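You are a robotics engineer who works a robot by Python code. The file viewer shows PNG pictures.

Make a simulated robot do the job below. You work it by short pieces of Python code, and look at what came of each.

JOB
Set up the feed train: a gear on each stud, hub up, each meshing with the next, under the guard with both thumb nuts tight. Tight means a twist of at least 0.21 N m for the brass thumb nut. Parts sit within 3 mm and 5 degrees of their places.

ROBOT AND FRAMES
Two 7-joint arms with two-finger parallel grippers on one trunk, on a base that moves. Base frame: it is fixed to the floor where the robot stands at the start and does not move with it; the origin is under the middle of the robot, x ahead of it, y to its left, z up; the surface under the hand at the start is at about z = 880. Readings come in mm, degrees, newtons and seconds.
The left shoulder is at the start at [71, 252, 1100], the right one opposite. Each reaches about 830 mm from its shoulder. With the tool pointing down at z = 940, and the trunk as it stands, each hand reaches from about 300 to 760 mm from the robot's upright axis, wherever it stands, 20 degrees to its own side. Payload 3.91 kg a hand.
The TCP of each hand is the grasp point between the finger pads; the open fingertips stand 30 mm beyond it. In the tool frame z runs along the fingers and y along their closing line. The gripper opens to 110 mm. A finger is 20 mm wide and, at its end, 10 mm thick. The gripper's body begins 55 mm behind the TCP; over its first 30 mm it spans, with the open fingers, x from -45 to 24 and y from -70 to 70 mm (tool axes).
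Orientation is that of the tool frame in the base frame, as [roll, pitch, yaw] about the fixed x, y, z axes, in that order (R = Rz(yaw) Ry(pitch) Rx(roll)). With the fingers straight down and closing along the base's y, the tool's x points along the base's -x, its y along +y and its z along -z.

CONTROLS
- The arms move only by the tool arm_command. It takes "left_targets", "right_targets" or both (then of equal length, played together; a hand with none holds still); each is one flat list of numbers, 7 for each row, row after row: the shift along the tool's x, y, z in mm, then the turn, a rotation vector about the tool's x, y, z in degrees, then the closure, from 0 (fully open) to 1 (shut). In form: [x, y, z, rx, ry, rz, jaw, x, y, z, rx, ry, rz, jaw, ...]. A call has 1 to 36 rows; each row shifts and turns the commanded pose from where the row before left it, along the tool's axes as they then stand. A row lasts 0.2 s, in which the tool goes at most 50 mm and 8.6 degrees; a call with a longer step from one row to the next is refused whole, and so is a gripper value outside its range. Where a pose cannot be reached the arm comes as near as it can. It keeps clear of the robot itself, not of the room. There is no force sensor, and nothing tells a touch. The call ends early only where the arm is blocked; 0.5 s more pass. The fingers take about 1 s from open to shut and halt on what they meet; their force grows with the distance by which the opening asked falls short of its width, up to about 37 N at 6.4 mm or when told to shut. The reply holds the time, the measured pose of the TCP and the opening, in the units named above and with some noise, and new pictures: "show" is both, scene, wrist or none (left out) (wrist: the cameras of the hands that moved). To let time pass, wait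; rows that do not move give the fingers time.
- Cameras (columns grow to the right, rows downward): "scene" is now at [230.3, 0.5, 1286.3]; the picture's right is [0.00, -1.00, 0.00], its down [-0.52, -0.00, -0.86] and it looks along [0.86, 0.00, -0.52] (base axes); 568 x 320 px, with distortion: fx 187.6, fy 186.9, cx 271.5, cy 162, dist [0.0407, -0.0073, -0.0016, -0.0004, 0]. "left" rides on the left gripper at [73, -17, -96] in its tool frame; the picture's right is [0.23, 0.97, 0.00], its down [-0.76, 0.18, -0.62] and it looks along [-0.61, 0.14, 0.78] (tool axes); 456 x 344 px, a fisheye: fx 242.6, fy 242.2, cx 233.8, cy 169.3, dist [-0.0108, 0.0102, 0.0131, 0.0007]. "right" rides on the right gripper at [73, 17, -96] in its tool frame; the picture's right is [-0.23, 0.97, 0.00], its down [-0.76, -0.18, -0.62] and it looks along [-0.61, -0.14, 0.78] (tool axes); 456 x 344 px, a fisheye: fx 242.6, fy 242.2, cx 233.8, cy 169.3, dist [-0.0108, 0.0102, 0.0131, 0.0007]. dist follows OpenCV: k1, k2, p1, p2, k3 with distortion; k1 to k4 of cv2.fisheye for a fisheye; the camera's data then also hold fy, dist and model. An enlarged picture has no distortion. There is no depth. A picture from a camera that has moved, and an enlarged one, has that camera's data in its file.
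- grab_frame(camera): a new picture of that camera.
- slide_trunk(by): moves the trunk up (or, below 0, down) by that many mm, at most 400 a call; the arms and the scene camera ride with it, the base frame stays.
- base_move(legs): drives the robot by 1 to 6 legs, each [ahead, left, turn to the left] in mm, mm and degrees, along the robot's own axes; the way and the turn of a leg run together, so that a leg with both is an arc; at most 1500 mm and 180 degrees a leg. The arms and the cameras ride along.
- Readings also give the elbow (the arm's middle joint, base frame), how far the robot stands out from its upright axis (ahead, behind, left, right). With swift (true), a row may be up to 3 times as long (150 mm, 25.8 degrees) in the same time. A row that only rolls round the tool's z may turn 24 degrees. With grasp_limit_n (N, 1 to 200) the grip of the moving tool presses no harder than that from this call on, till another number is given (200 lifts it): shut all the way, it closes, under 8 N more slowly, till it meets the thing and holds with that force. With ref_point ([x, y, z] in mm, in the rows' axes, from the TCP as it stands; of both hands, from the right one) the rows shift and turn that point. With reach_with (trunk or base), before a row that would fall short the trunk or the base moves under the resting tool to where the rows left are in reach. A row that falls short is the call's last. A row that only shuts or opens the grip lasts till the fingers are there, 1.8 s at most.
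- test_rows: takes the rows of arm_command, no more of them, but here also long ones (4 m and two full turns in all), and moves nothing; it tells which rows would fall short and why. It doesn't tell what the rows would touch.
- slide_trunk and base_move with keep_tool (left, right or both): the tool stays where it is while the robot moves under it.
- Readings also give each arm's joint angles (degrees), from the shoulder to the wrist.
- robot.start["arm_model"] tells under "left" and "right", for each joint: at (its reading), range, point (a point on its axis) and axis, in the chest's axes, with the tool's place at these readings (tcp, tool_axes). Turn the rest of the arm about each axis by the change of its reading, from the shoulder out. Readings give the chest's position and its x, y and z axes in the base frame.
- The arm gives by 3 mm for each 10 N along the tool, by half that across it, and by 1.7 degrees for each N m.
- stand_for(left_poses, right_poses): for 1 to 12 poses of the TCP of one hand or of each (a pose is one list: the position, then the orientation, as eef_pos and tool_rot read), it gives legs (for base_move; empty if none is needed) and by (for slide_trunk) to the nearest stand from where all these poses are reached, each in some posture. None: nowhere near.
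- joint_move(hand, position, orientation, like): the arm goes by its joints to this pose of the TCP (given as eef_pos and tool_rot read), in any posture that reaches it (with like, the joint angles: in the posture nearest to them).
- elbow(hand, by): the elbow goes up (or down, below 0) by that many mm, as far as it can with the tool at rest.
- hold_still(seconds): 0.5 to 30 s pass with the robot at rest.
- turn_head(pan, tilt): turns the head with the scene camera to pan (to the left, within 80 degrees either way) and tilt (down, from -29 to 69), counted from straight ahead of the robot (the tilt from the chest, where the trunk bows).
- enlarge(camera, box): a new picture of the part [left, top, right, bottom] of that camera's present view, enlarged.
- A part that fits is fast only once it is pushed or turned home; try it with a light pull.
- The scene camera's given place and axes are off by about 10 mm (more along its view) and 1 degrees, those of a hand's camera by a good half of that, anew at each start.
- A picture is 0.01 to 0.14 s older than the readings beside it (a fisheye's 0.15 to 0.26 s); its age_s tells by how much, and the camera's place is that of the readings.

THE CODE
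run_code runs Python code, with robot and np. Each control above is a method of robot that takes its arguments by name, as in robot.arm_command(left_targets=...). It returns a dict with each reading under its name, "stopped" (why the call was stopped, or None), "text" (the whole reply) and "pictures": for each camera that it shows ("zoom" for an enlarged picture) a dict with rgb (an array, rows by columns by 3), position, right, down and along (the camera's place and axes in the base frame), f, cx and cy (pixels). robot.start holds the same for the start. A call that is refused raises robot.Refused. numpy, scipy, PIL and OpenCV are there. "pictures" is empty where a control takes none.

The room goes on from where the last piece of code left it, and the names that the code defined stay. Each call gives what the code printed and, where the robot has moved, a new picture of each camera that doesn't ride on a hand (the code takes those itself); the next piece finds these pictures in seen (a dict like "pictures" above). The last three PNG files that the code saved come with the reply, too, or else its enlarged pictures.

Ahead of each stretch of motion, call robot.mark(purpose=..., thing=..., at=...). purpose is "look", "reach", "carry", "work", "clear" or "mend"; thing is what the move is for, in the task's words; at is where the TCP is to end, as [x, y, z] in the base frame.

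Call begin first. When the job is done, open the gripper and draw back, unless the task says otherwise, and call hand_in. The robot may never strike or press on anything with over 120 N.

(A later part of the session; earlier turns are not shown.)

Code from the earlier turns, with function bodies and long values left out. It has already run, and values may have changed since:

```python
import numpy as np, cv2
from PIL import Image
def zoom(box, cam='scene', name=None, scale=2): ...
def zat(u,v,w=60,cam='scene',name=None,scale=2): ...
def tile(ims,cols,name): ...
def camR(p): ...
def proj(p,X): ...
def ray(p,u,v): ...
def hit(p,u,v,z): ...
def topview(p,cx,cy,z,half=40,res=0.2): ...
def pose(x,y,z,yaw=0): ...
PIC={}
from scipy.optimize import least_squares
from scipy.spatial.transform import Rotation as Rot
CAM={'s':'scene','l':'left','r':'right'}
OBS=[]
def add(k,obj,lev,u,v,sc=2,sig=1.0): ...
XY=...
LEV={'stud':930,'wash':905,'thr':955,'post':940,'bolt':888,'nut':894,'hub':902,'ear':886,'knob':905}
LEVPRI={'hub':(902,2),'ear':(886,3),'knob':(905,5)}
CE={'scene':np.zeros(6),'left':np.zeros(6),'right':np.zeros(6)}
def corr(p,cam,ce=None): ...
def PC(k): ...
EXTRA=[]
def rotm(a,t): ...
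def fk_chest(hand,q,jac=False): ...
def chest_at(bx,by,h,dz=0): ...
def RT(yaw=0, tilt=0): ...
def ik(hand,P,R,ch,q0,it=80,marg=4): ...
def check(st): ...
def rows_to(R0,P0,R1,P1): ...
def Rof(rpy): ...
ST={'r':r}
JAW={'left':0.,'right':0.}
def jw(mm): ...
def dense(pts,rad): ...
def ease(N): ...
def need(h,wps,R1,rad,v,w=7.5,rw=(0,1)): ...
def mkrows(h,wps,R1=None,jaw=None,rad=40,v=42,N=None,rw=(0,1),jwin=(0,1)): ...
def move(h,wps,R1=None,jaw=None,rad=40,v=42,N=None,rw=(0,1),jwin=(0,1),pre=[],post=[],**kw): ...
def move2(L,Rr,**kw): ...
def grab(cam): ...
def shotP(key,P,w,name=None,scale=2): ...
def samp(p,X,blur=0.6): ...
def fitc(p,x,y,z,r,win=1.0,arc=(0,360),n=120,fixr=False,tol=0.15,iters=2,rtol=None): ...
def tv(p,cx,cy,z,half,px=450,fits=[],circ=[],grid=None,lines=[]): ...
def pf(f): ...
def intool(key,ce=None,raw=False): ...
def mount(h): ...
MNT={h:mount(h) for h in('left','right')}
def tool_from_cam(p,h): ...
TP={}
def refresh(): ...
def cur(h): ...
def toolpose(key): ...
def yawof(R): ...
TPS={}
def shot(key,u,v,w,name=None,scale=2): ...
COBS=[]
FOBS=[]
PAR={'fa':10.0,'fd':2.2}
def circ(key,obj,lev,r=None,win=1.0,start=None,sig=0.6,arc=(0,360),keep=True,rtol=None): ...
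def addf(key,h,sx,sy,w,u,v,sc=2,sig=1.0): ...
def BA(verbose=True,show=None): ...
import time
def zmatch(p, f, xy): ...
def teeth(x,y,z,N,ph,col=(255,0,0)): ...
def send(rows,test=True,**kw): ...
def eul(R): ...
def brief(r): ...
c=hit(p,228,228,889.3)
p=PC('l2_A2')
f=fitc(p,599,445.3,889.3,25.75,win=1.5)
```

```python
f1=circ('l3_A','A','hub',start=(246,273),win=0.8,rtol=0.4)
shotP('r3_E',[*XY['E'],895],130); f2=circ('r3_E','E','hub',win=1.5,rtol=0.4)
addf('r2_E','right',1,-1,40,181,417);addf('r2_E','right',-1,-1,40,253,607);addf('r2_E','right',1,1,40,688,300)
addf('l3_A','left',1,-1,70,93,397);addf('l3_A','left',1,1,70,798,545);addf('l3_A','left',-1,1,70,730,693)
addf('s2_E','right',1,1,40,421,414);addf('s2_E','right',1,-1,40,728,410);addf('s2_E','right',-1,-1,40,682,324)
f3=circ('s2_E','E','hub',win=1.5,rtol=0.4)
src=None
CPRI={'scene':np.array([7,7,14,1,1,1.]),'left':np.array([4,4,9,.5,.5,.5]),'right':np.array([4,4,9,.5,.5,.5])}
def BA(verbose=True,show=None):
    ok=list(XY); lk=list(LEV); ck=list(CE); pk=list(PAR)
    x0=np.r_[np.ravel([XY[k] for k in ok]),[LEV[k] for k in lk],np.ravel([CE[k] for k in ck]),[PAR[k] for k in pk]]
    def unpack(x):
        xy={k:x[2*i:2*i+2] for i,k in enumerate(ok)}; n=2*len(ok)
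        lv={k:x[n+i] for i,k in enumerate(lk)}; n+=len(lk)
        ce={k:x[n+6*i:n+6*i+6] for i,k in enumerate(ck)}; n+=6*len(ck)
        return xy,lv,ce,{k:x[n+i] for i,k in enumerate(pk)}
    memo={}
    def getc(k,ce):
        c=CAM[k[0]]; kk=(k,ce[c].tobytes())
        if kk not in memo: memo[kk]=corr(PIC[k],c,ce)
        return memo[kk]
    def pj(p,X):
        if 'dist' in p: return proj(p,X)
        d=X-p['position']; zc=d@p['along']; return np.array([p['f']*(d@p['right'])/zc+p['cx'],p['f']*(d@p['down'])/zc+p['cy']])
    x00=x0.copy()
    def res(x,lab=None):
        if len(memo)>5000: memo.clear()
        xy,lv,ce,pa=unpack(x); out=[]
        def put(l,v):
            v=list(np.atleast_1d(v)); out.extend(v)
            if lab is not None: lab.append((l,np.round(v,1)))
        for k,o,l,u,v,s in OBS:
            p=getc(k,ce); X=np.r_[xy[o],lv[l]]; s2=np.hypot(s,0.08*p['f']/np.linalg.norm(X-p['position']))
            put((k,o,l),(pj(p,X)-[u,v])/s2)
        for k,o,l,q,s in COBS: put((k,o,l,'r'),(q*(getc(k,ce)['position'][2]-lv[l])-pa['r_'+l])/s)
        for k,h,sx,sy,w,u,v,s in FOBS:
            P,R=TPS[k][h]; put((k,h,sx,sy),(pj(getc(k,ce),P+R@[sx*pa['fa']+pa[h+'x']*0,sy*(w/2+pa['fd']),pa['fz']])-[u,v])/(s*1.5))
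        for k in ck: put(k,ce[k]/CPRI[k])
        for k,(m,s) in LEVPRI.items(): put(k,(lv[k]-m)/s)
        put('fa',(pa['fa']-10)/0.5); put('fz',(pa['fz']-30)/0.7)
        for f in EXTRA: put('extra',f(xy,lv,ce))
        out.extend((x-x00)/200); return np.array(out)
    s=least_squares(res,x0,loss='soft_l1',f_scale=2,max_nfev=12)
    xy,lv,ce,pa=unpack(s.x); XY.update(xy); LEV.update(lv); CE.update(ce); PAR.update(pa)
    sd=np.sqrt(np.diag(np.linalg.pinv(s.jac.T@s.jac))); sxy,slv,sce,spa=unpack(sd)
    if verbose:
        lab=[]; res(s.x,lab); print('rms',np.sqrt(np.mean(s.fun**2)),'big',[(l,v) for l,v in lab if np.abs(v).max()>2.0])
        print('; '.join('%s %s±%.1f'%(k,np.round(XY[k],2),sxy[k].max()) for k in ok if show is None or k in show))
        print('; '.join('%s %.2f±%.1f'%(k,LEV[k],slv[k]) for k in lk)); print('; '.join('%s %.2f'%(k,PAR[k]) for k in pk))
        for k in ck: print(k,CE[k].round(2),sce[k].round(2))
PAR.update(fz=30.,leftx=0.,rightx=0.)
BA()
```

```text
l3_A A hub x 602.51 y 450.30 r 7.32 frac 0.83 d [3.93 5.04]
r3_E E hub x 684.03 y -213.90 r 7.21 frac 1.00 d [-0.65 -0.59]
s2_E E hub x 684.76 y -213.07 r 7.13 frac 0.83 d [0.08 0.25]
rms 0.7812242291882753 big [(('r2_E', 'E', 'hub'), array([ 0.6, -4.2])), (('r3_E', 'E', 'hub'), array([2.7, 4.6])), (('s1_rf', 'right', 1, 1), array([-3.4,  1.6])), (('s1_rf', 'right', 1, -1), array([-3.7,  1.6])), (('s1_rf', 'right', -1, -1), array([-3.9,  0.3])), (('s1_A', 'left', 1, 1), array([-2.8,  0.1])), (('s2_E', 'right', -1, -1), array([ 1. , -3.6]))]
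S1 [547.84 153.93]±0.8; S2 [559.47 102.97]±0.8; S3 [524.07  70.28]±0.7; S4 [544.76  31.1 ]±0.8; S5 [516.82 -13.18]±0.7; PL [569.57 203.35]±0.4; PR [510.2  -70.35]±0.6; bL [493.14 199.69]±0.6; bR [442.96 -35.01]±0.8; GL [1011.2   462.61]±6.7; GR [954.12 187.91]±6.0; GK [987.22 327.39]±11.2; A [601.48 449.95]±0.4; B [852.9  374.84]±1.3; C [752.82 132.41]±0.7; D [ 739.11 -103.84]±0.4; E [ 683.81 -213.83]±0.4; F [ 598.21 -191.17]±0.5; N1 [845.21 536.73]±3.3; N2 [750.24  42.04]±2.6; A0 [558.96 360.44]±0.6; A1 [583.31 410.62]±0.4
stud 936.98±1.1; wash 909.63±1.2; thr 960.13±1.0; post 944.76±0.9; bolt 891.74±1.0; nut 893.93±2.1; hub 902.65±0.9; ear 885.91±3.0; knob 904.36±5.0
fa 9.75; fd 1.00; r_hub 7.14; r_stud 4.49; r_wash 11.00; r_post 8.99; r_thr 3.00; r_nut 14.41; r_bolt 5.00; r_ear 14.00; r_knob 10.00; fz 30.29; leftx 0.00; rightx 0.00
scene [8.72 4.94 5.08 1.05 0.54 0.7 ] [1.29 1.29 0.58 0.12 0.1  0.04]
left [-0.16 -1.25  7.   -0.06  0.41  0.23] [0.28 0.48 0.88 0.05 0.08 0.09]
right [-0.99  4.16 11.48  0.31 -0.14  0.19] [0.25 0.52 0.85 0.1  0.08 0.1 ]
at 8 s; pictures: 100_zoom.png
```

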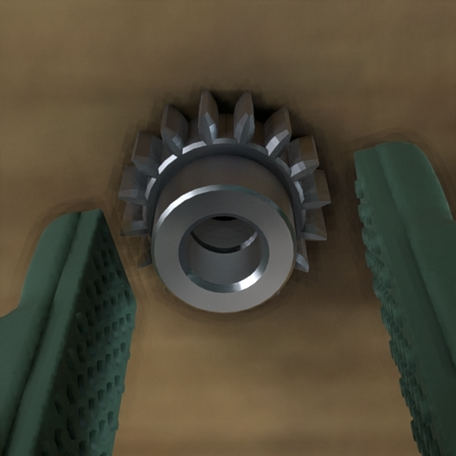

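```python
DS={}  # per (camera,state) offset
def sid(cam,pos): return (cam,)+tuple(np.round(pos,1))
def rv2R(v):
    v=np.atleast_2d(v); return Rot.from_rotvec(np.radians(v)).as_matrix()
def orth(R): U,_,Vt=np.linalg.svd(R); return U@Vt
def hstate(h,tp):
    t,M=MNT[h]; return sid(h,tp[0]+tp[1]@t)
def corr(p,cam,ce=None,ds=True):
    e=(ce or CE)[cam]; R=orth(camR(p)); pos=np.array(p['position'],float)
    d=DS.get(sid(cam,pos)) if ds else None
    if d is not None: pos=pos+d[:3]; R=R@rv2R(d[3:])[0].T
    q=dict(p); q['position']=pos+R.T@e[:3]
    q['right'],q['down'],q['along']=rv2R(e[3:])[0].T@R; return q
def toolpose(key,ds=True):
    h=CAM[key[0]]; return truetool(h,tool_from_cam(PIC[key],h)) if ds else tool_from_cam(PIC[key],h)
def truetool(h,tp):
    t,M=MNT[h]; c=tp[0]+tp[1]@t; d=DS.get(sid(h,c),np.zeros(6)); R=rv2R(d[3:])[0]@tp[1]
    return c+d[:3]-R@t,R
def intool(key):
    P,R=toolpose(key); p=PC(key); q=dict(p)
    q['position']=R.T@(p['position']-P)
    for k in('right','down','along'): q[k]=R.T@p[k]
    return q
SP=np.array([.7,.7,.7,.1,.1,.1])
def BA(verbose=True,show=None,nfev=15):
    ok=list(XY); lk=list(LEV); ck=list(CE); pk=list(PAR)
    states={}
    def st(cam,pos,R):
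        s=sid(cam,pos)
        if s not in states: states[s]=(len(states),np.array(pos,float),R,ck.index(cam))
        return states[s][0]
    def stp(k): return st(CAM[k[0]],PIC[k]['position'],orth(camR(PIC[k])))
    oi=np.array([[stp(k),ok.index(o),lk.index(l)] for k,o,l,u,v,s in OBS])
    def nrm(k,u,v): p=PIC[k]; return [(u-p['cx'])/p['f'],(v-p['cy'])/p['f'],p['f']]
    ov=np.array([nrm(k,u,v)+[s] for k,o,l,u,v,s in OBS])
    ci=np.array([[stp(k),lk.index(l),pk.index('r_'+l)] for k,o,l,q,s in COBS]); cv_=np.array([[q,s] for k,o,l,q,s in COBS])
    fi=[];fv=[];ft=[];fM=[]
    for k,h,sx,sy,w,u,v,s in FOBS:
        P,R=TPS[k][h]; t,M=MNT[h]; fi.append([stp(k),st(h,P+R@t,M@R.T)]); fv.append(nrm(k,u,v)+[s,sx,sy,w]); ft.append(t); fM.append(M)
    fi=np.array(fi);fv=np.array(fv);ft=np.array(ft);fM=np.array(fM)
    sk=list(states); SPos=np.array([states[s][1] for s in sk]); SR=np.array([states[s][2] for s in sk]); SC=np.array([states[s][3] for s in sk])
    x0=np.r_[np.ravel([XY[k] for k in ok]),[LEV[k] for k in lk],np.ravel([CE[k] for k in ck]),[PAR[k] for k in pk],np.ravel([DS.get(s,np.zeros(6)) for s in sk])]
    n1=2*len(ok); n2=n1+len(lk); n3=n2+18; n4=n3+len(pk)
    cp=np.array([CPRI[k] for k in ck]); ia,id_,iz=pk.index('fa'),pk.index('fd'),pk.index('fz')
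    def res(x,parts=False):
        xy=x[:n1].reshape(-1,2); lv=x[n1:n2]; ce=x[n2:n3].reshape(3,6); pa=x[n3:n4]; ds=x[n4:].reshape(-1,6)
        Rn=SR@rv2R(ds[:,3:]).transpose(0,2,1); Pn=SPos+ds[:,:3]
        Pc=Pn+np.einsum('nji,nj->ni',Rn,ce[SC,:3]); Rc=rv2R(ce[:,3:]).transpose(0,2,1)[SC]@Rn
        X=np.c_[xy[oi[:,1]],lv[oi[:,2]]]; Xc=np.einsum('nij,nj->ni',Rc[oi[:,0]],X-Pc[oi[:,0]])
        sg=np.hypot(ov[:,3]/ov[:,2],0.05/Xc[:,2])
        r1=(Xc[:,:2]/Xc[:,2:]-ov[:,:2])/sg[:,None]
        r2=(cv_[:,0]*(Pc[ci[:,0],2]-lv[ci[:,1]])-pa[ci[:,2]])/cv_[:,1]
        Xt=np.c_[fv[:,4]*pa[ia],fv[:,5]*(fv[:,6]/2+pa[id_]),np.full(len(fv),pa[iz])]-ft
        X=Pn[fi[:,1]]+np.einsum('nji,nj->ni',Rn[fi[:,1]],np.einsum('nij,nj->ni',fM,Xt)); Xc=np.einsum('nij,nj->ni',Rc[fi[:,0]],X-Pc[fi[:,0]])
        r3=(Xc[:,:2]/Xc[:,2:]-fv[:,:2])*(fv[:,2]/fv[:,3]/1.5)[:,None]
        ex=[(lv[lk.index(k)]-m)/s for k,(m,s) in LEVPRI.items()]+[(pa[ia]-10)/.5,(pa[iz]-30)/.5]
        if EXTRA:
            D=dict(zip(ok,xy)); L=dict(zip(lk,lv)); PP=dict(zip(pk,pa))
            for f in EXTRA: ex+=list(np.atleast_1d(f(D,L,PP)))
        if parts: return r1,r2,r3,ex
        return np.r_[r1.ravel(),r2,r3.ravel(),(ce/cp).ravel(),(ds/SP).ravel(),ex,(x-x0)/200]
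    x=x0.copy()
    for it in range(nfev):
        r0=res(x); J=np.empty((len(r0),len(x)))
        for j in range(len(x)):
            xx=x.copy(); xx[j]+=1e-4; J[:,j]=(res(xx)-r0)/1e-4
        for _ in range(1):
            w=1/np.sqrt(1+(r0/2.5)**2) if it>0 else np.ones(len(r0)); H=J.T@(J*w[:,None]); dx=-np.linalg.solve(H,J.T@(w*r0))
        x+=dx
        if np.abs(dx).max()<0.01: break
    sd=np.sqrt(np.diag(np.linalg.inv(H)))
    XY.update(zip(ok,x[:n1].reshape(-1,2))); LEV.update(zip(lk,x[n1:n2])); CE.update(zip(ck,x[n2:n3].reshape(3,6))); PAR.update(zip(pk,x[n3:n4])); DS.update(zip(sk,x[n4:].reshape(-1,6)))
    if verbose:
        r1,r2,r3,ex=res(x,True)
        print('it',it,'rms',r1.std().round(2),r2.std().round(2),r3.std().round(2),'big',[(o[:3],v.round(1)) for o,v in zip(OBS,r1) if np.abs(v).max()>2],[(o[:3],v.round(1)) for o,v in zip(COBS,r2) if abs(v)>2],[(o[:4],v.round(1)) for o,v in zip(FOBS,r3) if np.abs(v).max()>2],np.round(ex,1))
        print('; '.join('%s %s±%.1f'%(k,np.round(XY[k],2),sd[2*i:2*i+2].max()) for i,k in enumerate(ok) if show is None or k in show))
        print('; '.join('%s %.2f±%.1f'%(k,LEV[k],sd[n1+i]) for i,k in enumerate(lk))); print('; '.join('%s %.2f'%(k,PAR[k]) for k in pk))
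        for i,k in enumerate(ck): print(k,CE[k].round(2),sd[n2+6*i:n2+6*i+6].round(2))
        print('state offs rms',x[n4:].reshape(-1,6).std(0))
PAR.pop('leftx');PAR.pop('rightx')
# gear faces: 12 mm under the hub top
LEV['face28']=LEV['hub']-12; PAR['r_face28']=25.6
EXTRA[:]=[lambda D,L,P:(L['hub']-L['face28']-12)/0.1]
F=[circ('l1_A','A1','face28',win=1.5),circ('l3_A','A','face28',win=1.5),circ('s0_A','A0','face28',win=1.5)]
t=time.time(); BA(); print(time.time()-t)
for k,o in(('l3_A','A'),('r3_E','E'),('r2_E','E')):
    P,R=toolpose(k); print(k,P,R.T@(np.r_[XY[o],LEV['hub']]-P))
tile([f['im'] for f in F],3,'a.png')
```

```text
l1_A A1 face28 x 583.23 y 410.95 r 25.58 frac 0.68 d [-0.09  0.32]
l3_A A face28 x 600.98 y 449.86 r 26.09 frac 0.73 d [-0.5  -0.09]
s0_A A0 face28 x 558.32 y 359.82 r 25.91 frac 0.81 d [-0.64 -0.62]
it 3 rms 0.55 0.63 0.75 big [(('s1_rf', 'E', 'hub'), array([ 2.4, -0.1]))] [] [(('s1_A', 'left', 1, 1), array([-2.3, -0.1]))] [ 0.3  0.   0.  -0.7 -0.   0.9]
S1 [548.13 153.54]±0.9; S2 [559.66 102.66]±0.9; S3 [524.31  69.97]±0.8; S4 [544.93  30.91]±0.9; S5 [517.02 -13.25]±0.8; PL [570.26 203.18]±0.8; PR [510.66 -70.32]±0.7; bL [493.94 199.57]±0.8; bR [443.65 -35.05]±0.9; GL [1015.36  464.19]±7.0; GR [956.62 188.1 ]±6.1; GK [989.91 327.66]±11.4; A [600.6  449.67]±0.9; B [855.17 375.22]±2.0; C [753.88 132.14]±1.1; D [ 739.52 -103.72]±0.7; E [ 683.89 -213.4 ]±0.5; F [ 598.41 -190.7 ]±0.6; N1 [847.21 537.14]±3.8; N2 [750.33  41.76]±2.7; A0 [560.05 359.93]±1.3; A1 [583.72 410.46]±0.9
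stud 937.34±1.1; wash 910.35±1.2; thr 960.31±1.0; post 944.71±0.9; bolt 891.81±1.0; nut 894.86±2.1; hub 903.03±0.8; ear 886.00±3.0; knob 905.00±5.0; face28 890.94±0.8
fa 9.65; fd 0.86; r_hub 7.09; r_stud 4.47; r_wash 11.00; r_post 8.97; r_thr 3.00; r_nut 14.33; r_bolt 5.00; r_ear 14.00; r_knob 10.00; fz 29.98; r_face28 25.66
scene [9.89 5.61 6.29 1.15 0.45 0.77] [1.5  1.54 1.01 0.16 0.14 0.1 ]
left [-0.32 -1.17  7.09 -0.1   0.47  0.19] [0.46 0.53 0.76 0.17 0.17 0.11]
right [-1.44  3.9  12.62  0.23  0.02  0.37] [0.4  0.55 0.77 0.18 0.15 0.14]
state offs rms [0.34 0.3  0.58 0.03 0.02 0.02]
0.35028839111328125
l3_A [598.71 443.17 940.56] [-1.94  6.48 37.53]
r3_E [ 686.12 -211.73  922.77] [ 2.22 -1.71 19.74]
r2_E [ 684.01 -212.96  923.46] [ 0.15 -0.51 20.42]
at 8 s; pictures: a.png
```

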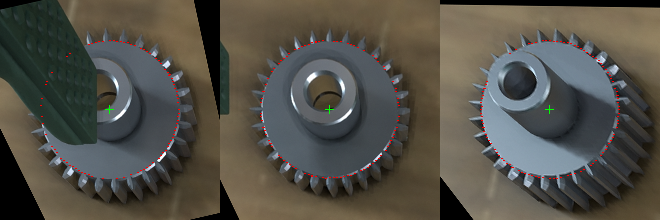

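```python
def rrows(h,shifts,jaws,rots=None):
    return [list(map(float,s))+list(rots[i] if rots is not None else [0,0,0])+[jw(j)] for i,(s,j) in enumerate(zip(shifts,jaws))]
robot.mark(purpose='reach',thing='hubs of the 28-tooth and 16-tooth gears',at=[*XY['A'],923])
r=send({'left':rrows('left',[[-1.3,4.3,4],[-0.64,2.18,9],[0,0,4.8]],[66,56,44]),'right':rrows('right',[[1.1,-.85,0],[1.1,-.85,0],[0,0,0]],[40,40,40])})
shotP('l4_A',[*XY['A'],895],130,'a.png'); shotP('r4_E',[*XY['E'],895],130,'b.png')
def hubtool(key,z0=19.7,xy=(0,0),win=2.5):
    q=intool(key); f=fitc(q,xy[0],xy[1],z0,PAR['r_hub'],win=win,rtol=0.4,tol=0.1)
    c=q['position']; t=PAR['r_hub']/f['r']; P=c+(np.array([f['x'],f['y'],z0])-c)*t
    print(key,'hub in tool',pf(f),'by radius',P); return f
hubtool('l4_A');hubtool('r4_E');
```

```text
left cam-tcp [600.01 450.45 923.86] [0.16 0.15 0.15] | read [600.8, 449.7, 922.3] w 43.7 q [122.4, 52.6, -92.3, 67.3, 91.5, -90.5, 14.7]
right cam-tcp [ 682.43 -214.68  922.96] [ 0.13 -0.08 -0.  ] | read [680.9, -212.3, 923.4] w 40.0 q [123.8, 18.8, -97.2, 46.8, -83.1, 88.2, -152.4]
t 9.9 stopped None {"left joints allow a turn about the tool's z of": [180.0, -150.0], "right joints allow a turn about the tool's z of": [330.0, -20.0]} chest [53.4, -0.7, 1110.2]
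l4_A hub in tool x 1.05 y -3.09 r 7.12 frac 0.76 by radius [ 1.42 -3.17 19.11]
r4_E hub in tool x -0.64 y -0.10 r 7.12 frac 1.00 by radius [-0.33 -0.03 19.17]
at 10 s; pictures: scene, a.png, b.png
```

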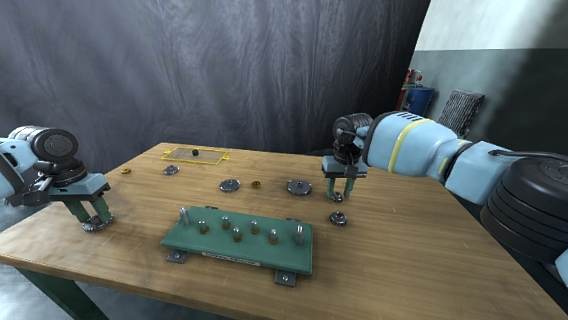

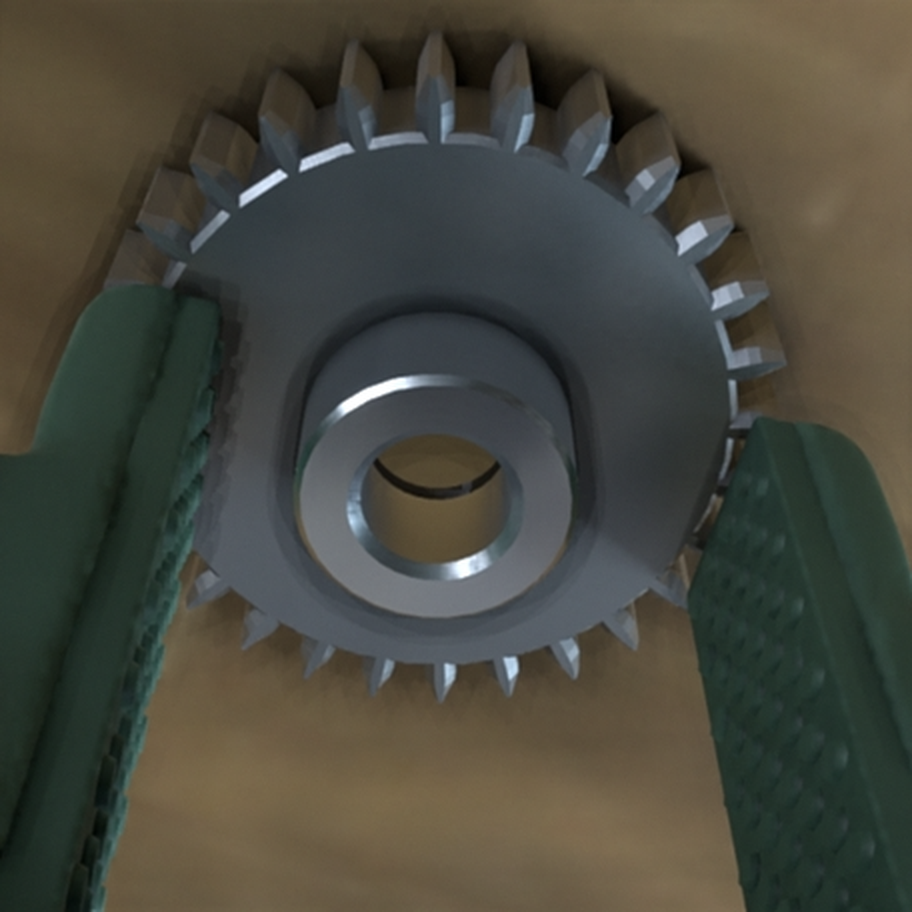

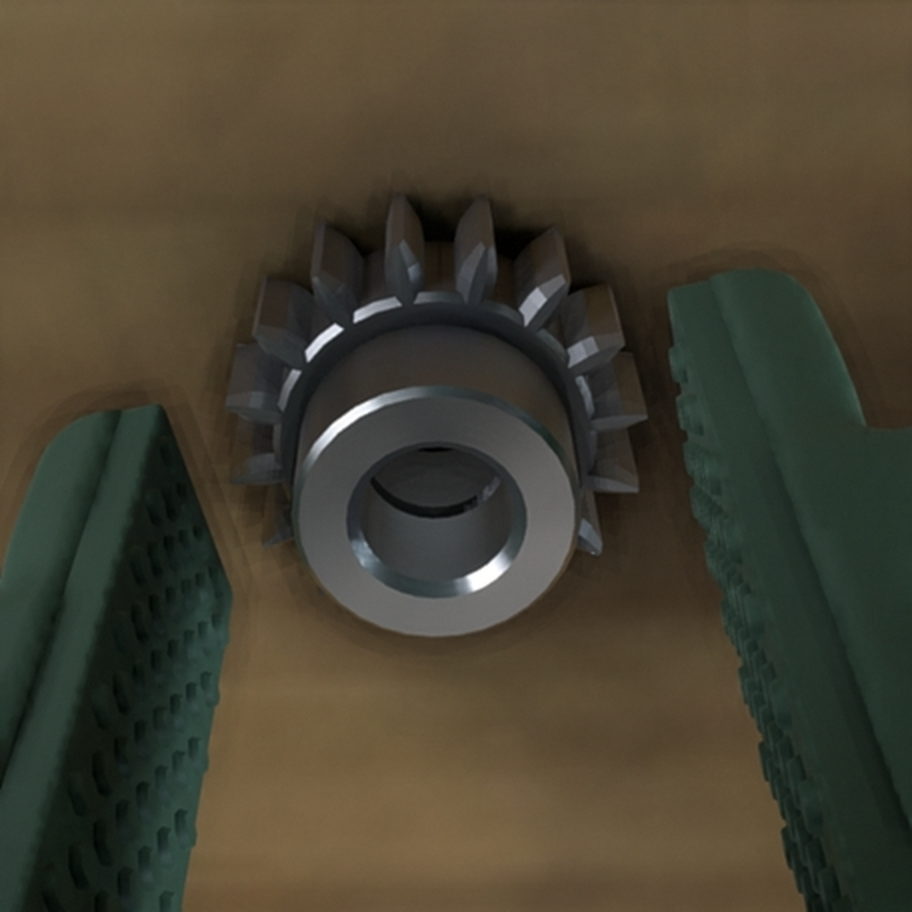

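```python
robot.mark(purpose='reach',thing='hubs of the 28-tooth and 16-tooth gears',at=[599,447,923])
r=send({'left':rrows('left',[[1.2,-3.1,0],[0,0,0],[0,0,0],[0,0,0]],[40,32,0,0]),'right':rrows('right',[[-0.4,0,0],[0,0,0],[0,0,0],[0,0,0]],[37,32,0,0])},grasp_limit_n=200)
def shotT(key,Pt,w,name=None,scale=2):
    P,R=cur(CAM[key[0]]); return shotP(key,P+R@np.array(Pt,float),w,name,scale)
shotT('l5_A',[0,0,28],130,'a.png'); shotT('r5_E',[0,0,28],130,'b.png')
hubtool('l5_A');hubtool('r5_E');
```

```text
left cam-tcp [598.29 447.43 923.55] [ 0.06 -0.02  0.17] | read [599.9, 446.5, 922.3] w 22.2 q [122.4, 52.9, -92.2, 68.3, 91.5, -90.5, 15.4]
right cam-tcp [ 682.56 -214.71  923.08] [ 0.11 -0.09  0.  ] | read [681.0, -212.2, 923.5] w 22.1 q [123.8, 18.8, -97.2, 46.8, -83.1, 88.2, -152.4]
t 11.1 stopped None {"left joints allow a turn about the tool's z of": [180.0, -150.0], "right joints allow a turn about the tool's z of": [330.0, -20.0]} chest [53.5, -0.6, 1110.2]
l5_A hub in tool x -0.43 y 0.09 r 7.18 frac 0.90 by radius [ 0.46 -0.13 18.31]
r5_E hub in tool x -1.50 y 0.10 r 7.10 frac 0.99 by radius [-1.33  0.13 19.42]
at 11 s; pictures: scene, a.png, b.png
```

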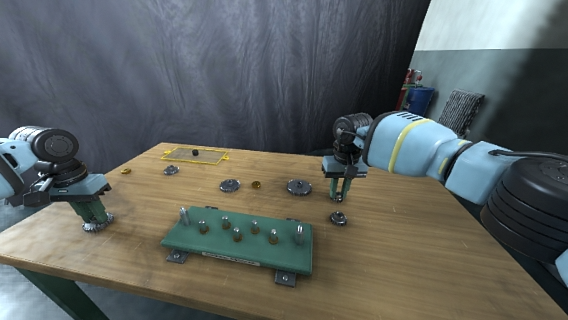

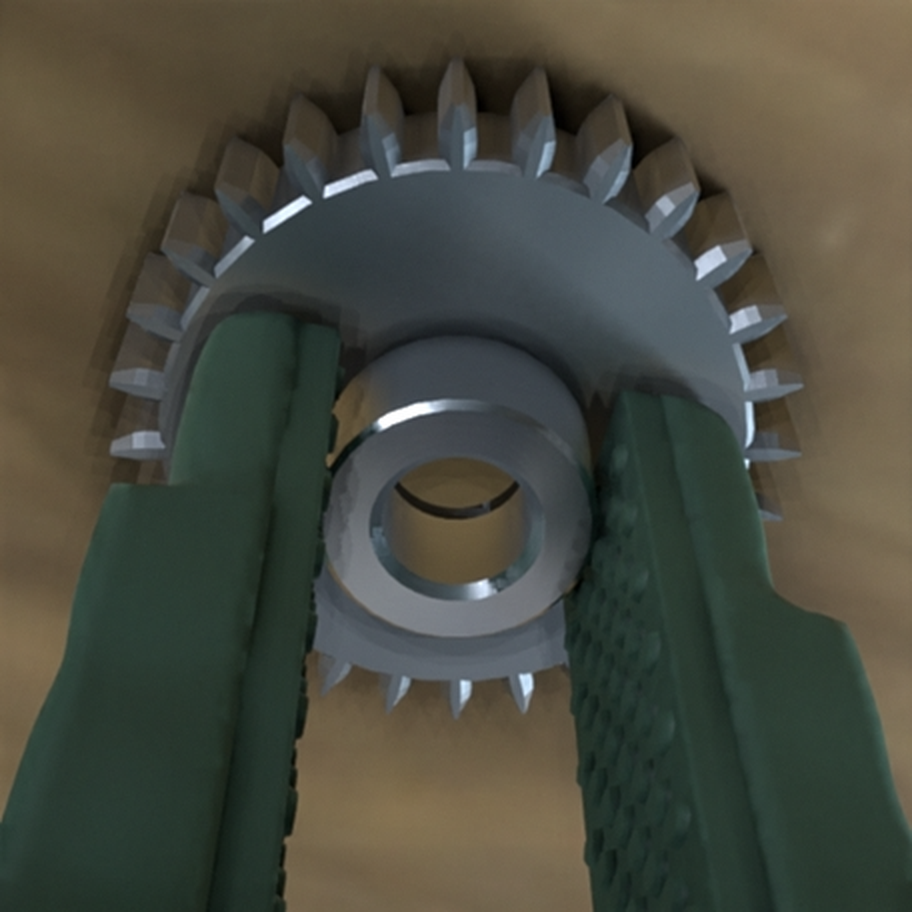

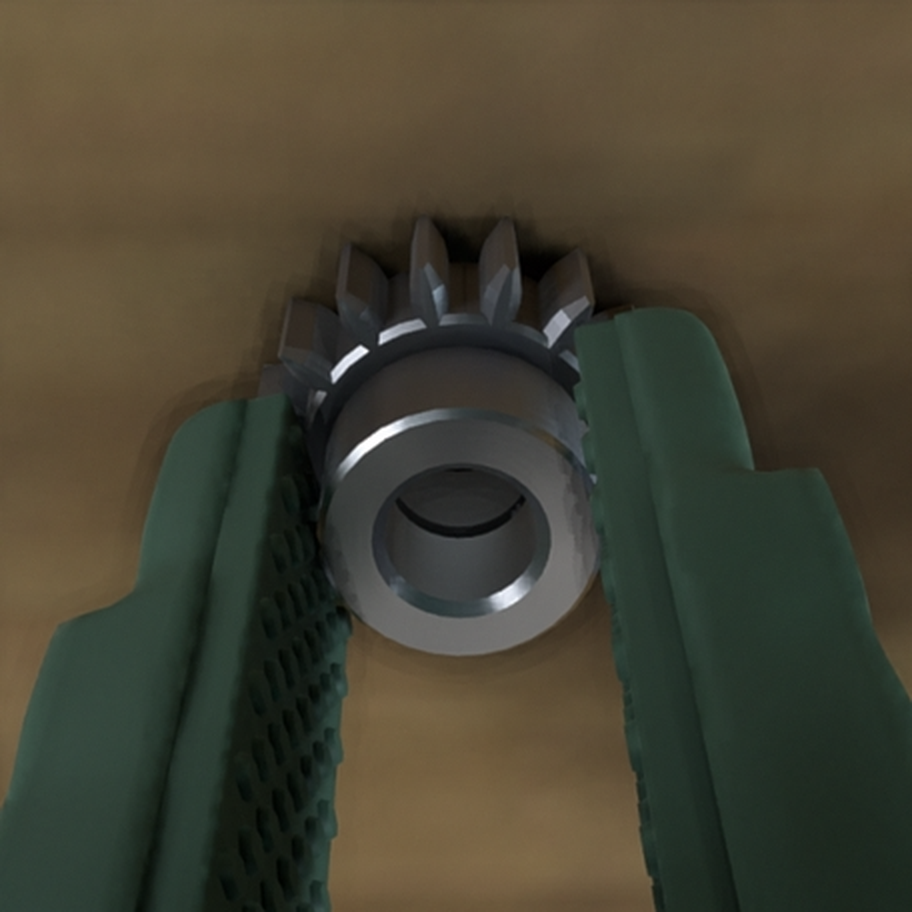

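```python
def still(h,n=2,j=None): return [[0,0,0,0,0,0,JAW[h] if j is None else j]]*n
P,R=cur('right')
tgt=np.r_[XY['S3']+[-1.4,0],LEV['stud']+41.5+8]
robot.mark(purpose='carry',thing='16-tooth gear to the middle stud',at=list(tgt))
r=move('right',[[P[0],P[1],1005],[tgt[0]+8,tgt[1]-14,1005],tgt],R1=RT(0),rad=50,post=still('right'))
pr=grab('right'); Image.fromarray(cv2.resize(pr['rgb'],None,fx=2,fy=2)).save('a.png')
shotT('r6_E',[0,0,40],130,'b.png'); shotP('s6_E',[*XY['S3'],945],75,'c.png');
```

```text
left cam-tcp [598.29 447.34 923.56] [ 0.08 -0.03  0.17] | read [599.9, 446.4, 922.3] w 22.2 q [122.8, 52.9, -92.7, 68.3, 91.8, -90.4, 15.4]
right cam-tcp [523.9   70.23 986.72] [ 0.17 -0.05  0.03] | read [522.2, 71.2, 986.1] w 22.1 q [132.5, -1.8, -94.3, 69.8, -76.4, 89.9, -108.9]
t 14.0 stopped None {"right joints allow a turn about the tool's z of": [290.0, -60.0]} chest [54.0, 0.4, 1108.5]
at 14 s; pictures: scene, a.png, b.png, c.png
```

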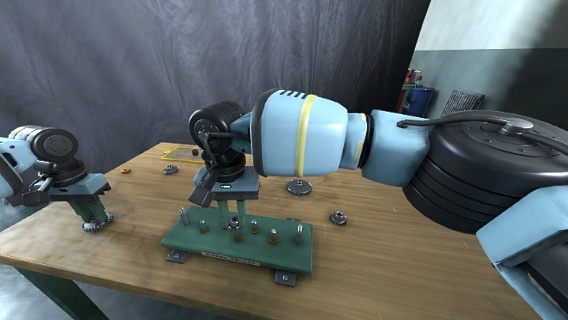

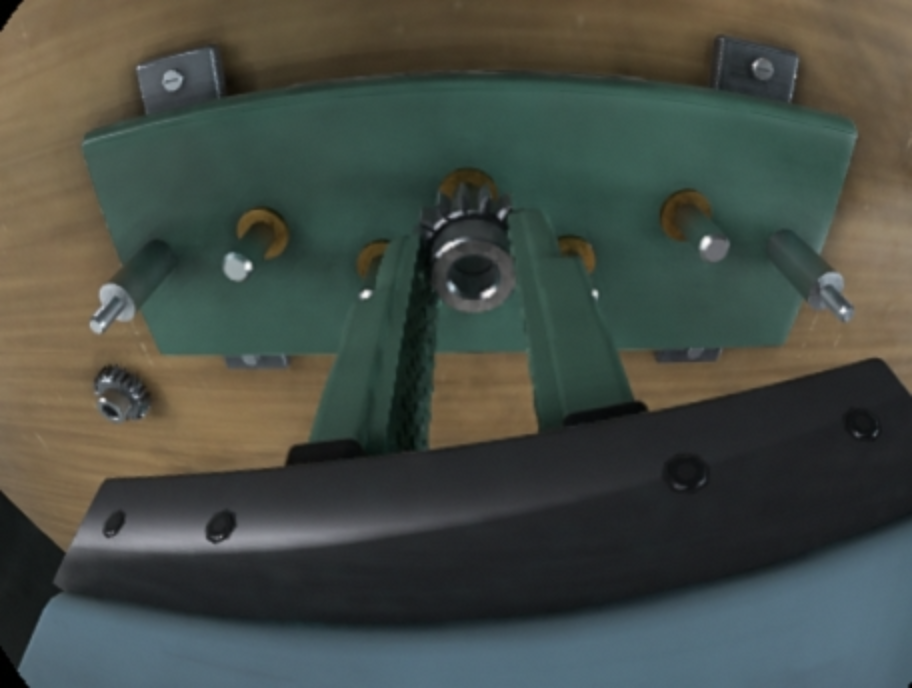

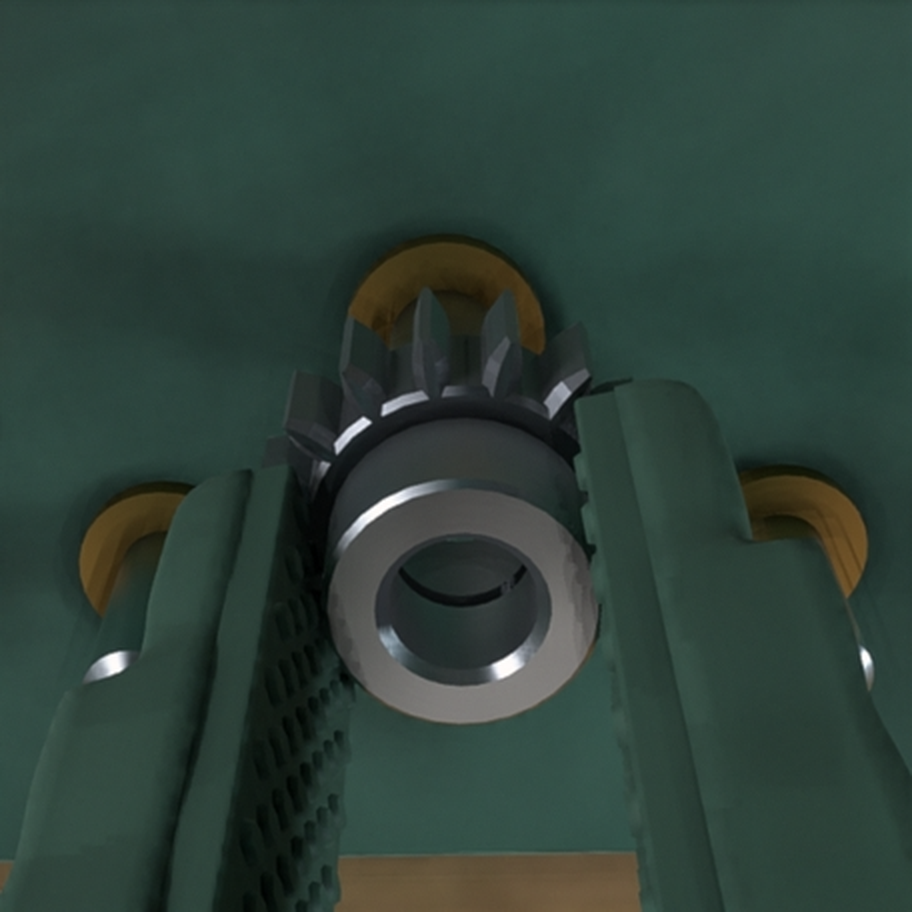

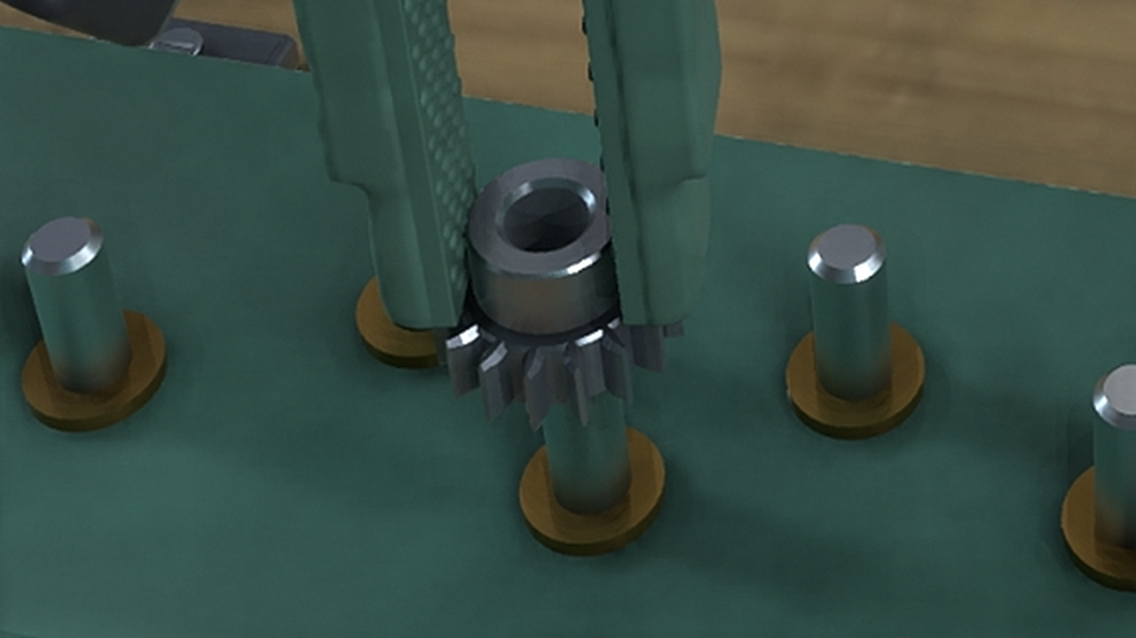

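```python
class ParD(dict):
    pass
def regplate(pre,feats,w=76):
    F=[]
    for o,levs in feats.items():
        key='%s_%s'%(pre,o); shotP(key,[*XY[o],np.mean([LEV[l] for l in levs])],w)
        for l in levs:
            try: F.append(circ(key,o,l,win=1.5 if l!='thr' else 1.0,rtol=0.5,sig=0.6))
            except Exception as e: print(key,l,'fail',e)
    return F
PAR['r_thr']=2.9
F=regplate('r6',{'S1':['stud','wash'],'S5':['stud','wash'],'PL':['post'],'PR':['post'],'F':['hub']})
for o in('S1','S4'): F.append(circ('s6_E',o,'stud',win=1.5,rtol=0.4))
for o in('S1','S3','S4'): F.append(circ('s6_E',o,'wash',win=1.2,rtol=0.5,keep=False))
F.append(circ('r6_E','S3','wash',win=1.5,rtol=0.5,arc=(110,250),keep=False))
tile([f['im'] for f in F],7,'a.png')
tile([PIC['r6_'+o]['rgb'] for o in('S1','S5','PL','PR')],4,'b.png')
```

```text
r6_S1 S1 stud x 549.84 y 152.69 r 4.54 frac 1.00 d [ 1.72 -0.85]
r6_S1 S1 wash x 549.34 y 152.31 r 10.99 frac 0.82 d [ 1.21 -1.23]
r6_S5 S5 stud x 518.38 y -13.43 r 4.51 frac 0.98 d [ 1.36 -0.17]
r6_S5 S5 wash x 518.17 y -12.73 r 10.94 frac 0.83 d [1.15 0.52]
r6_PL PL post x 572.03 y 201.99 r 8.97 frac 0.90 d [ 1.77 -1.19]
r6_PR PR post x 512.02 y -69.58 r 9.29 frac 0.42 d [1.36 0.73]
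r6_F F hub x 599.05 y -189.44 r 6.93 frac 0.96 d [0.65 1.25]
s6_E S1 stud x 548.36 y 153.50 r 4.48 frac 0.82 d [ 0.23 -0.04]
s6_E S4 stud x 545.08 y 30.76 r 4.49 frac 0.89 d [ 0.15 -0.16]
s6_E S1 wash x 547.33 y 153.00 r 11.05 frac 0.78 d [-0.8  -0.53]
s6_E S3 wash x 523.57 y 69.59 r 11.08 frac 0.83 d [-0.74 -0.38]
s6_E S4 wash x 544.01 y 30.70 r 11.08 frac 0.81 d [-0.92 -0.21]
r6_E S3 wash x 525.58 y 69.30 r 11.08 frac 0.99 d [ 1.27 -0.67]
at 14 s; pictures: a.png, b.png
```

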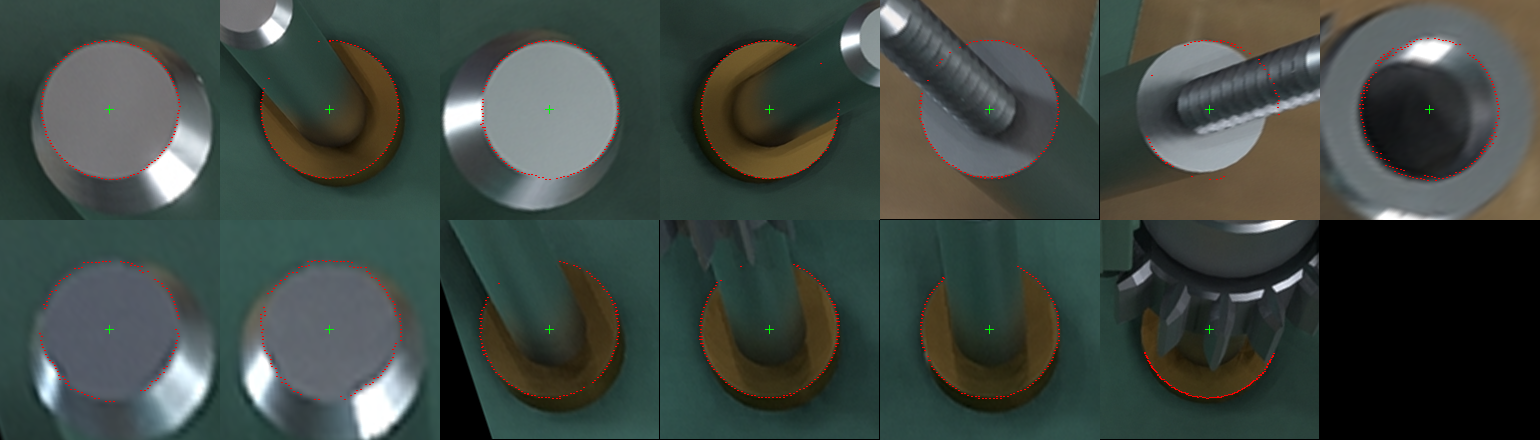

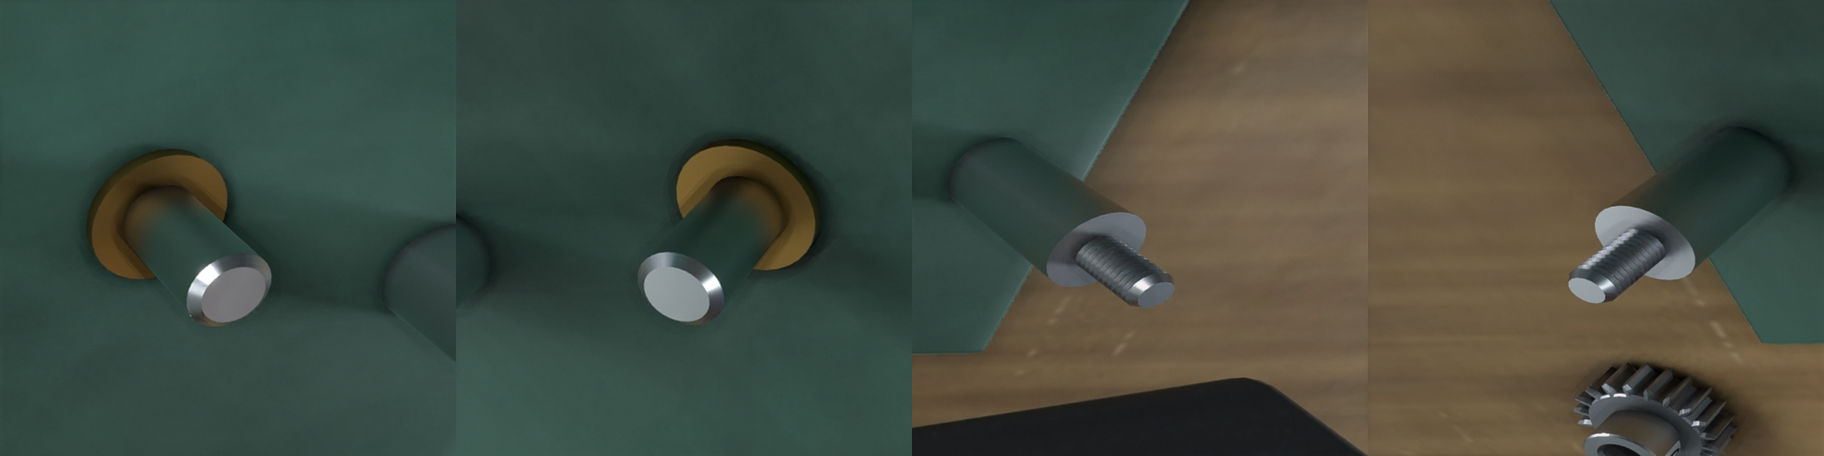

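```python
F=[circ('r6_PR','PR','post',start=(1645-1368,243),win=1.0,rtol=0.4),circ('r6_PR','PR','thr',start=(1587-1368,290),win=0.6),circ('r6_PL','PL','thr',start=(1155-912,292),win=0.6)]
for o in('S1','S3','S4'): F.append(circ('s6_E',o,'wash',win=1.2,rtol=0.5))
F.append(circ('r6_E','S3','wash',win=1.5,rtol=0.5,arc=(110,250),sig=1.0)); COBS.pop()
for key,os_ in(('s1_p2',['S2','S3','S4']),('s1_p3',['S4','S5']),('s1_p1',['S1','S2'])):
    for o in os_: circ(key,o,'wash',win=1.5,rtol=0.4)
OBS[:]=[(k,o,l,u,v,(2.5 if k in('s0_plate','r0_plate','l0_plate') else s)) for k,o,l,u,v,s in OBS]
# held gear: own height, same radius as the hubs on the table
def held(key,name,z,xy,**kw):
    if name not in XY:
        XY[name]=np.array(xy,float); LEV[name]=z; PAR['r_'+name]=PAR['r_hub']
        EXTRA.append(lambda D,L,P,n=name:(P['r_'+n]-P['r_hub'])/0.005)
    return circ(key,name,name,**kw)
f=hubtool('r6_E'); P,R=toolpose('r6_E'); H=P+R@[f['x'],f['y'],f['z']]
F.append(held('r6_E','E6',H[2],H[:2],win=0.6)); F.append(held('s6_E','E6',0,0,start=(275,107),win=1.0,rtol=0.3))
addf('s6_E','right',1,1,22.1,450,327);addf('s6_E','right',1,-1,22.1,622,322)
addf('r6_E','right',1,-1,22.1,288,464);addf('r6_E','right',1,1,22.1,575,399)
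BA(show=['S1','S2','S3','S4','S5','PL','PR','E6','F'])
P,R=toolpose('r6_E'); print(P,eul(R),'hub in tool',R.T@(np.r_[XY['E6'],LEV['E6']]-P),'offset to stud',XY['S3']-XY['E6'])
print({k:v for k,v in DS.items()})
tile([f['im'] for f in F],9,'a.png')
p=PC('r6_E'); zt=LEV['E6']
Image.fromarray(tv(p,*XY['E6'],zt-12,25,900,circ=[(*XY['E6'],zt-12,18),(*XY['E6'],zt-22,18),(*XY['E6'],zt-12,12)],grid=5)).save('b.png')
```

```text
r6_PR PR post x 512.49 y -68.45 r 8.89 frac 0.92 d [1.83 1.87]
r6_PR PR thr x 512.48 y -68.71 r 2.98 frac 0.97 d [1.82 1.61]
r6_PL PL thr x 572.39 y 202.32 r 2.99 frac 0.95 d [ 2.14 -0.86]
s6_E S1 wash x 547.33 y 153.00 r 11.05 frac 0.78 d [-0.8  -0.53]
s6_E S3 wash x 523.57 y 69.59 r 11.08 frac 0.83 d [-0.74 -0.38]
s6_E S4 wash x 544.01 y 30.70 r 11.08 frac 0.81 d [-0.92 -0.21]
r6_E S3 wash x 525.58 y 69.30 r 11.08 frac 0.99 d [ 1.27 -0.67]
s1_p2 S2 wash x 558.49 y 102.41 r 11.03 frac 0.81 d [-1.17 -0.25]
s1_p2 S3 wash x 523.30 y 69.79 r 11.06 frac 0.82 d [-1.01 -0.18]
s1_p2 S4 wash x 543.76 y 30.93 r 11.04 frac 0.78 d [-1.17  0.01]
s1_p3 S4 wash x 543.79 y 30.86 r 11.07 frac 0.81 d [-1.14 -0.05]
s1_p3 S5 wash x 516.12 y -13.18 r 11.08 frac 0.82 d [-0.9   0.07]
s1_p1 S1 wash x 547.06 y 153.16 r 11.01 frac 0.81 d [-1.07 -0.38]
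s1_p1 S2 wash x 558.74 y 102.37 r 11.14 frac 0.71 d [-0.92 -0.29]
r6_E hub in tool x -1.51 y 0.08 r 7.10 frac 0.98 by radius [-1.36  0.11 19.45]
r6_E E6 E6 x 525.43 y 70.37 r 7.11 frac 0.97 d [ 0. -0.]
s6_E E6 E6 x 524.36 y 70.90 r 6.93 frac 0.84 d [-1.07  0.52]
it 3 rms 0.41 0.62 0.76 big [(('s1_rf', 'E', 'hub'), array([2.8, 0.2]))] [] [(('s1_A', 'left', 1, 1), array([-2.7, -0.3]))] [ 0.5 -0.  -0.  -0.7 -0.   0.8  0. ]
S1 [547.78 152.84]±0.6; S2 [559.35 102.03]±0.6; S3 [524.1   69.31]±0.5; S4 [544.63  30.37]±0.5; S5 [516.91 -13.79]±0.5; PL [570.75 203.03]±0.6; PR [511.67 -70.88]±0.5; F [ 598.3  -191.08]±0.6; E6 [524.06  70.52]±0.6
stud 937.75±0.7; wash 909.58±0.8; thr 959.90±0.7; post 943.87±0.7; bolt 890.67±1.1; nut 895.02±4.1; hub 903.39±0.7; ear 886.00±3.0; knob 905.00±5.0; face28 891.32±0.7; E6 967.11±0.9
fa 9.66; fd 0.92; r_hub 7.08; r_stud 4.50; r_wash 11.08; r_post 9.02; r_thr 3.02; r_nut 14.31; r_bolt 5.00; r_ear 14.00; r_knob 10.00; fz 30.00; r_face28 25.57; r_E6 7.08
scene [10.56  5.74  6.55  1.16  0.41  0.72] [1.27 1.4  0.99 0.15 0.12 0.09]
left [-0.17 -1.02  7.12 -0.03  0.43  0.2 ] [0.49 0.55 0.71 0.18 0.18 0.12]
right [-1.11  4.1  12.41  0.31 -0.11  0.22] [0.27 0.47 0.63 0.14 0.11 0.11]
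state offs rms [0.55 0.21 0.62 0.03 0.03 0.02]
[522.28  70.48 987.28] [0.12 0.04 0.07] hub in tool [-1.79  0.   20.17] offset to stud [ 0.04 -1.22]
{('scene', np.float64(230.3), np.float64(0.5), np.float64(1286.3)): array([ 0.03, -0.02, -0.11, -0.  , -0.01, -0.03]), ('right', np.float64(350.4), np.float64(-75.0), np.float64(1322.0)): array([ 0.04, -0.19,  0.12, -0.03, -0.02, -0.01]), ('left', np.float64(246.7), np.float64(161.4), np.float64(1295.7)): array([-0.04, -0.39,  0.21, -0.05, -0.01, -0.05]), ('right', np.float64(610.0), np.float64(-195.8), np.float64(1064.1)): array([-0.46, -0.1 ,  1.16,  0.06, -0.02, -0.01]), ('left', np.float64(482.0), np.float64(351.0), np.float64(1067.2)): array([ 0.81, -0.16, -0.62,  0.03,  0.02, -0.02]), ('scene', np.float64(229.7), np.float64(0.5), np.float64(1288.5)): array([ 0.03, -0.07,  0.08,  0.01,  0.01,  0.03]), ('right', np.float64(610.8), np.float64(-196.7), np.float64(1020.2)): array([ 0.15,  0.29, -0.59,  0.02,  0.01,  0.  ]), ('left', np.float64(525.8), np.float64(426.0), np.float64(1037.9)): array([ 0.  ,  0.  , -1.41, -0.  , -0.01, -0.  ]), ('right', np.float64(612.5), np.float64(-195.6), np.float64(1018.6)): array([ 0.75,  0.35,  0.31,  0.01, -0.04,  0.01]), ('scene', np.float64(228.4), np.float64(-0.5), np.float64(1286.7)): array([-0.03, -0.09,  0.03, -0.02, -0.01, -0.01]), ('right', np.float64(450.8), np.float64(86.9), np.float64(1082.7)): array([-1.47,  0.29,  0.66, -0.06,  0.09,  0.04]), ('scene', np.float64(230.7), np.float64(0.5), np.float64(1285.2)): array([-0.04,  0.09, -0.06,  0.01, -0.  , -0.  ])}
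at 14 s; pictures: a.png, b.png
```

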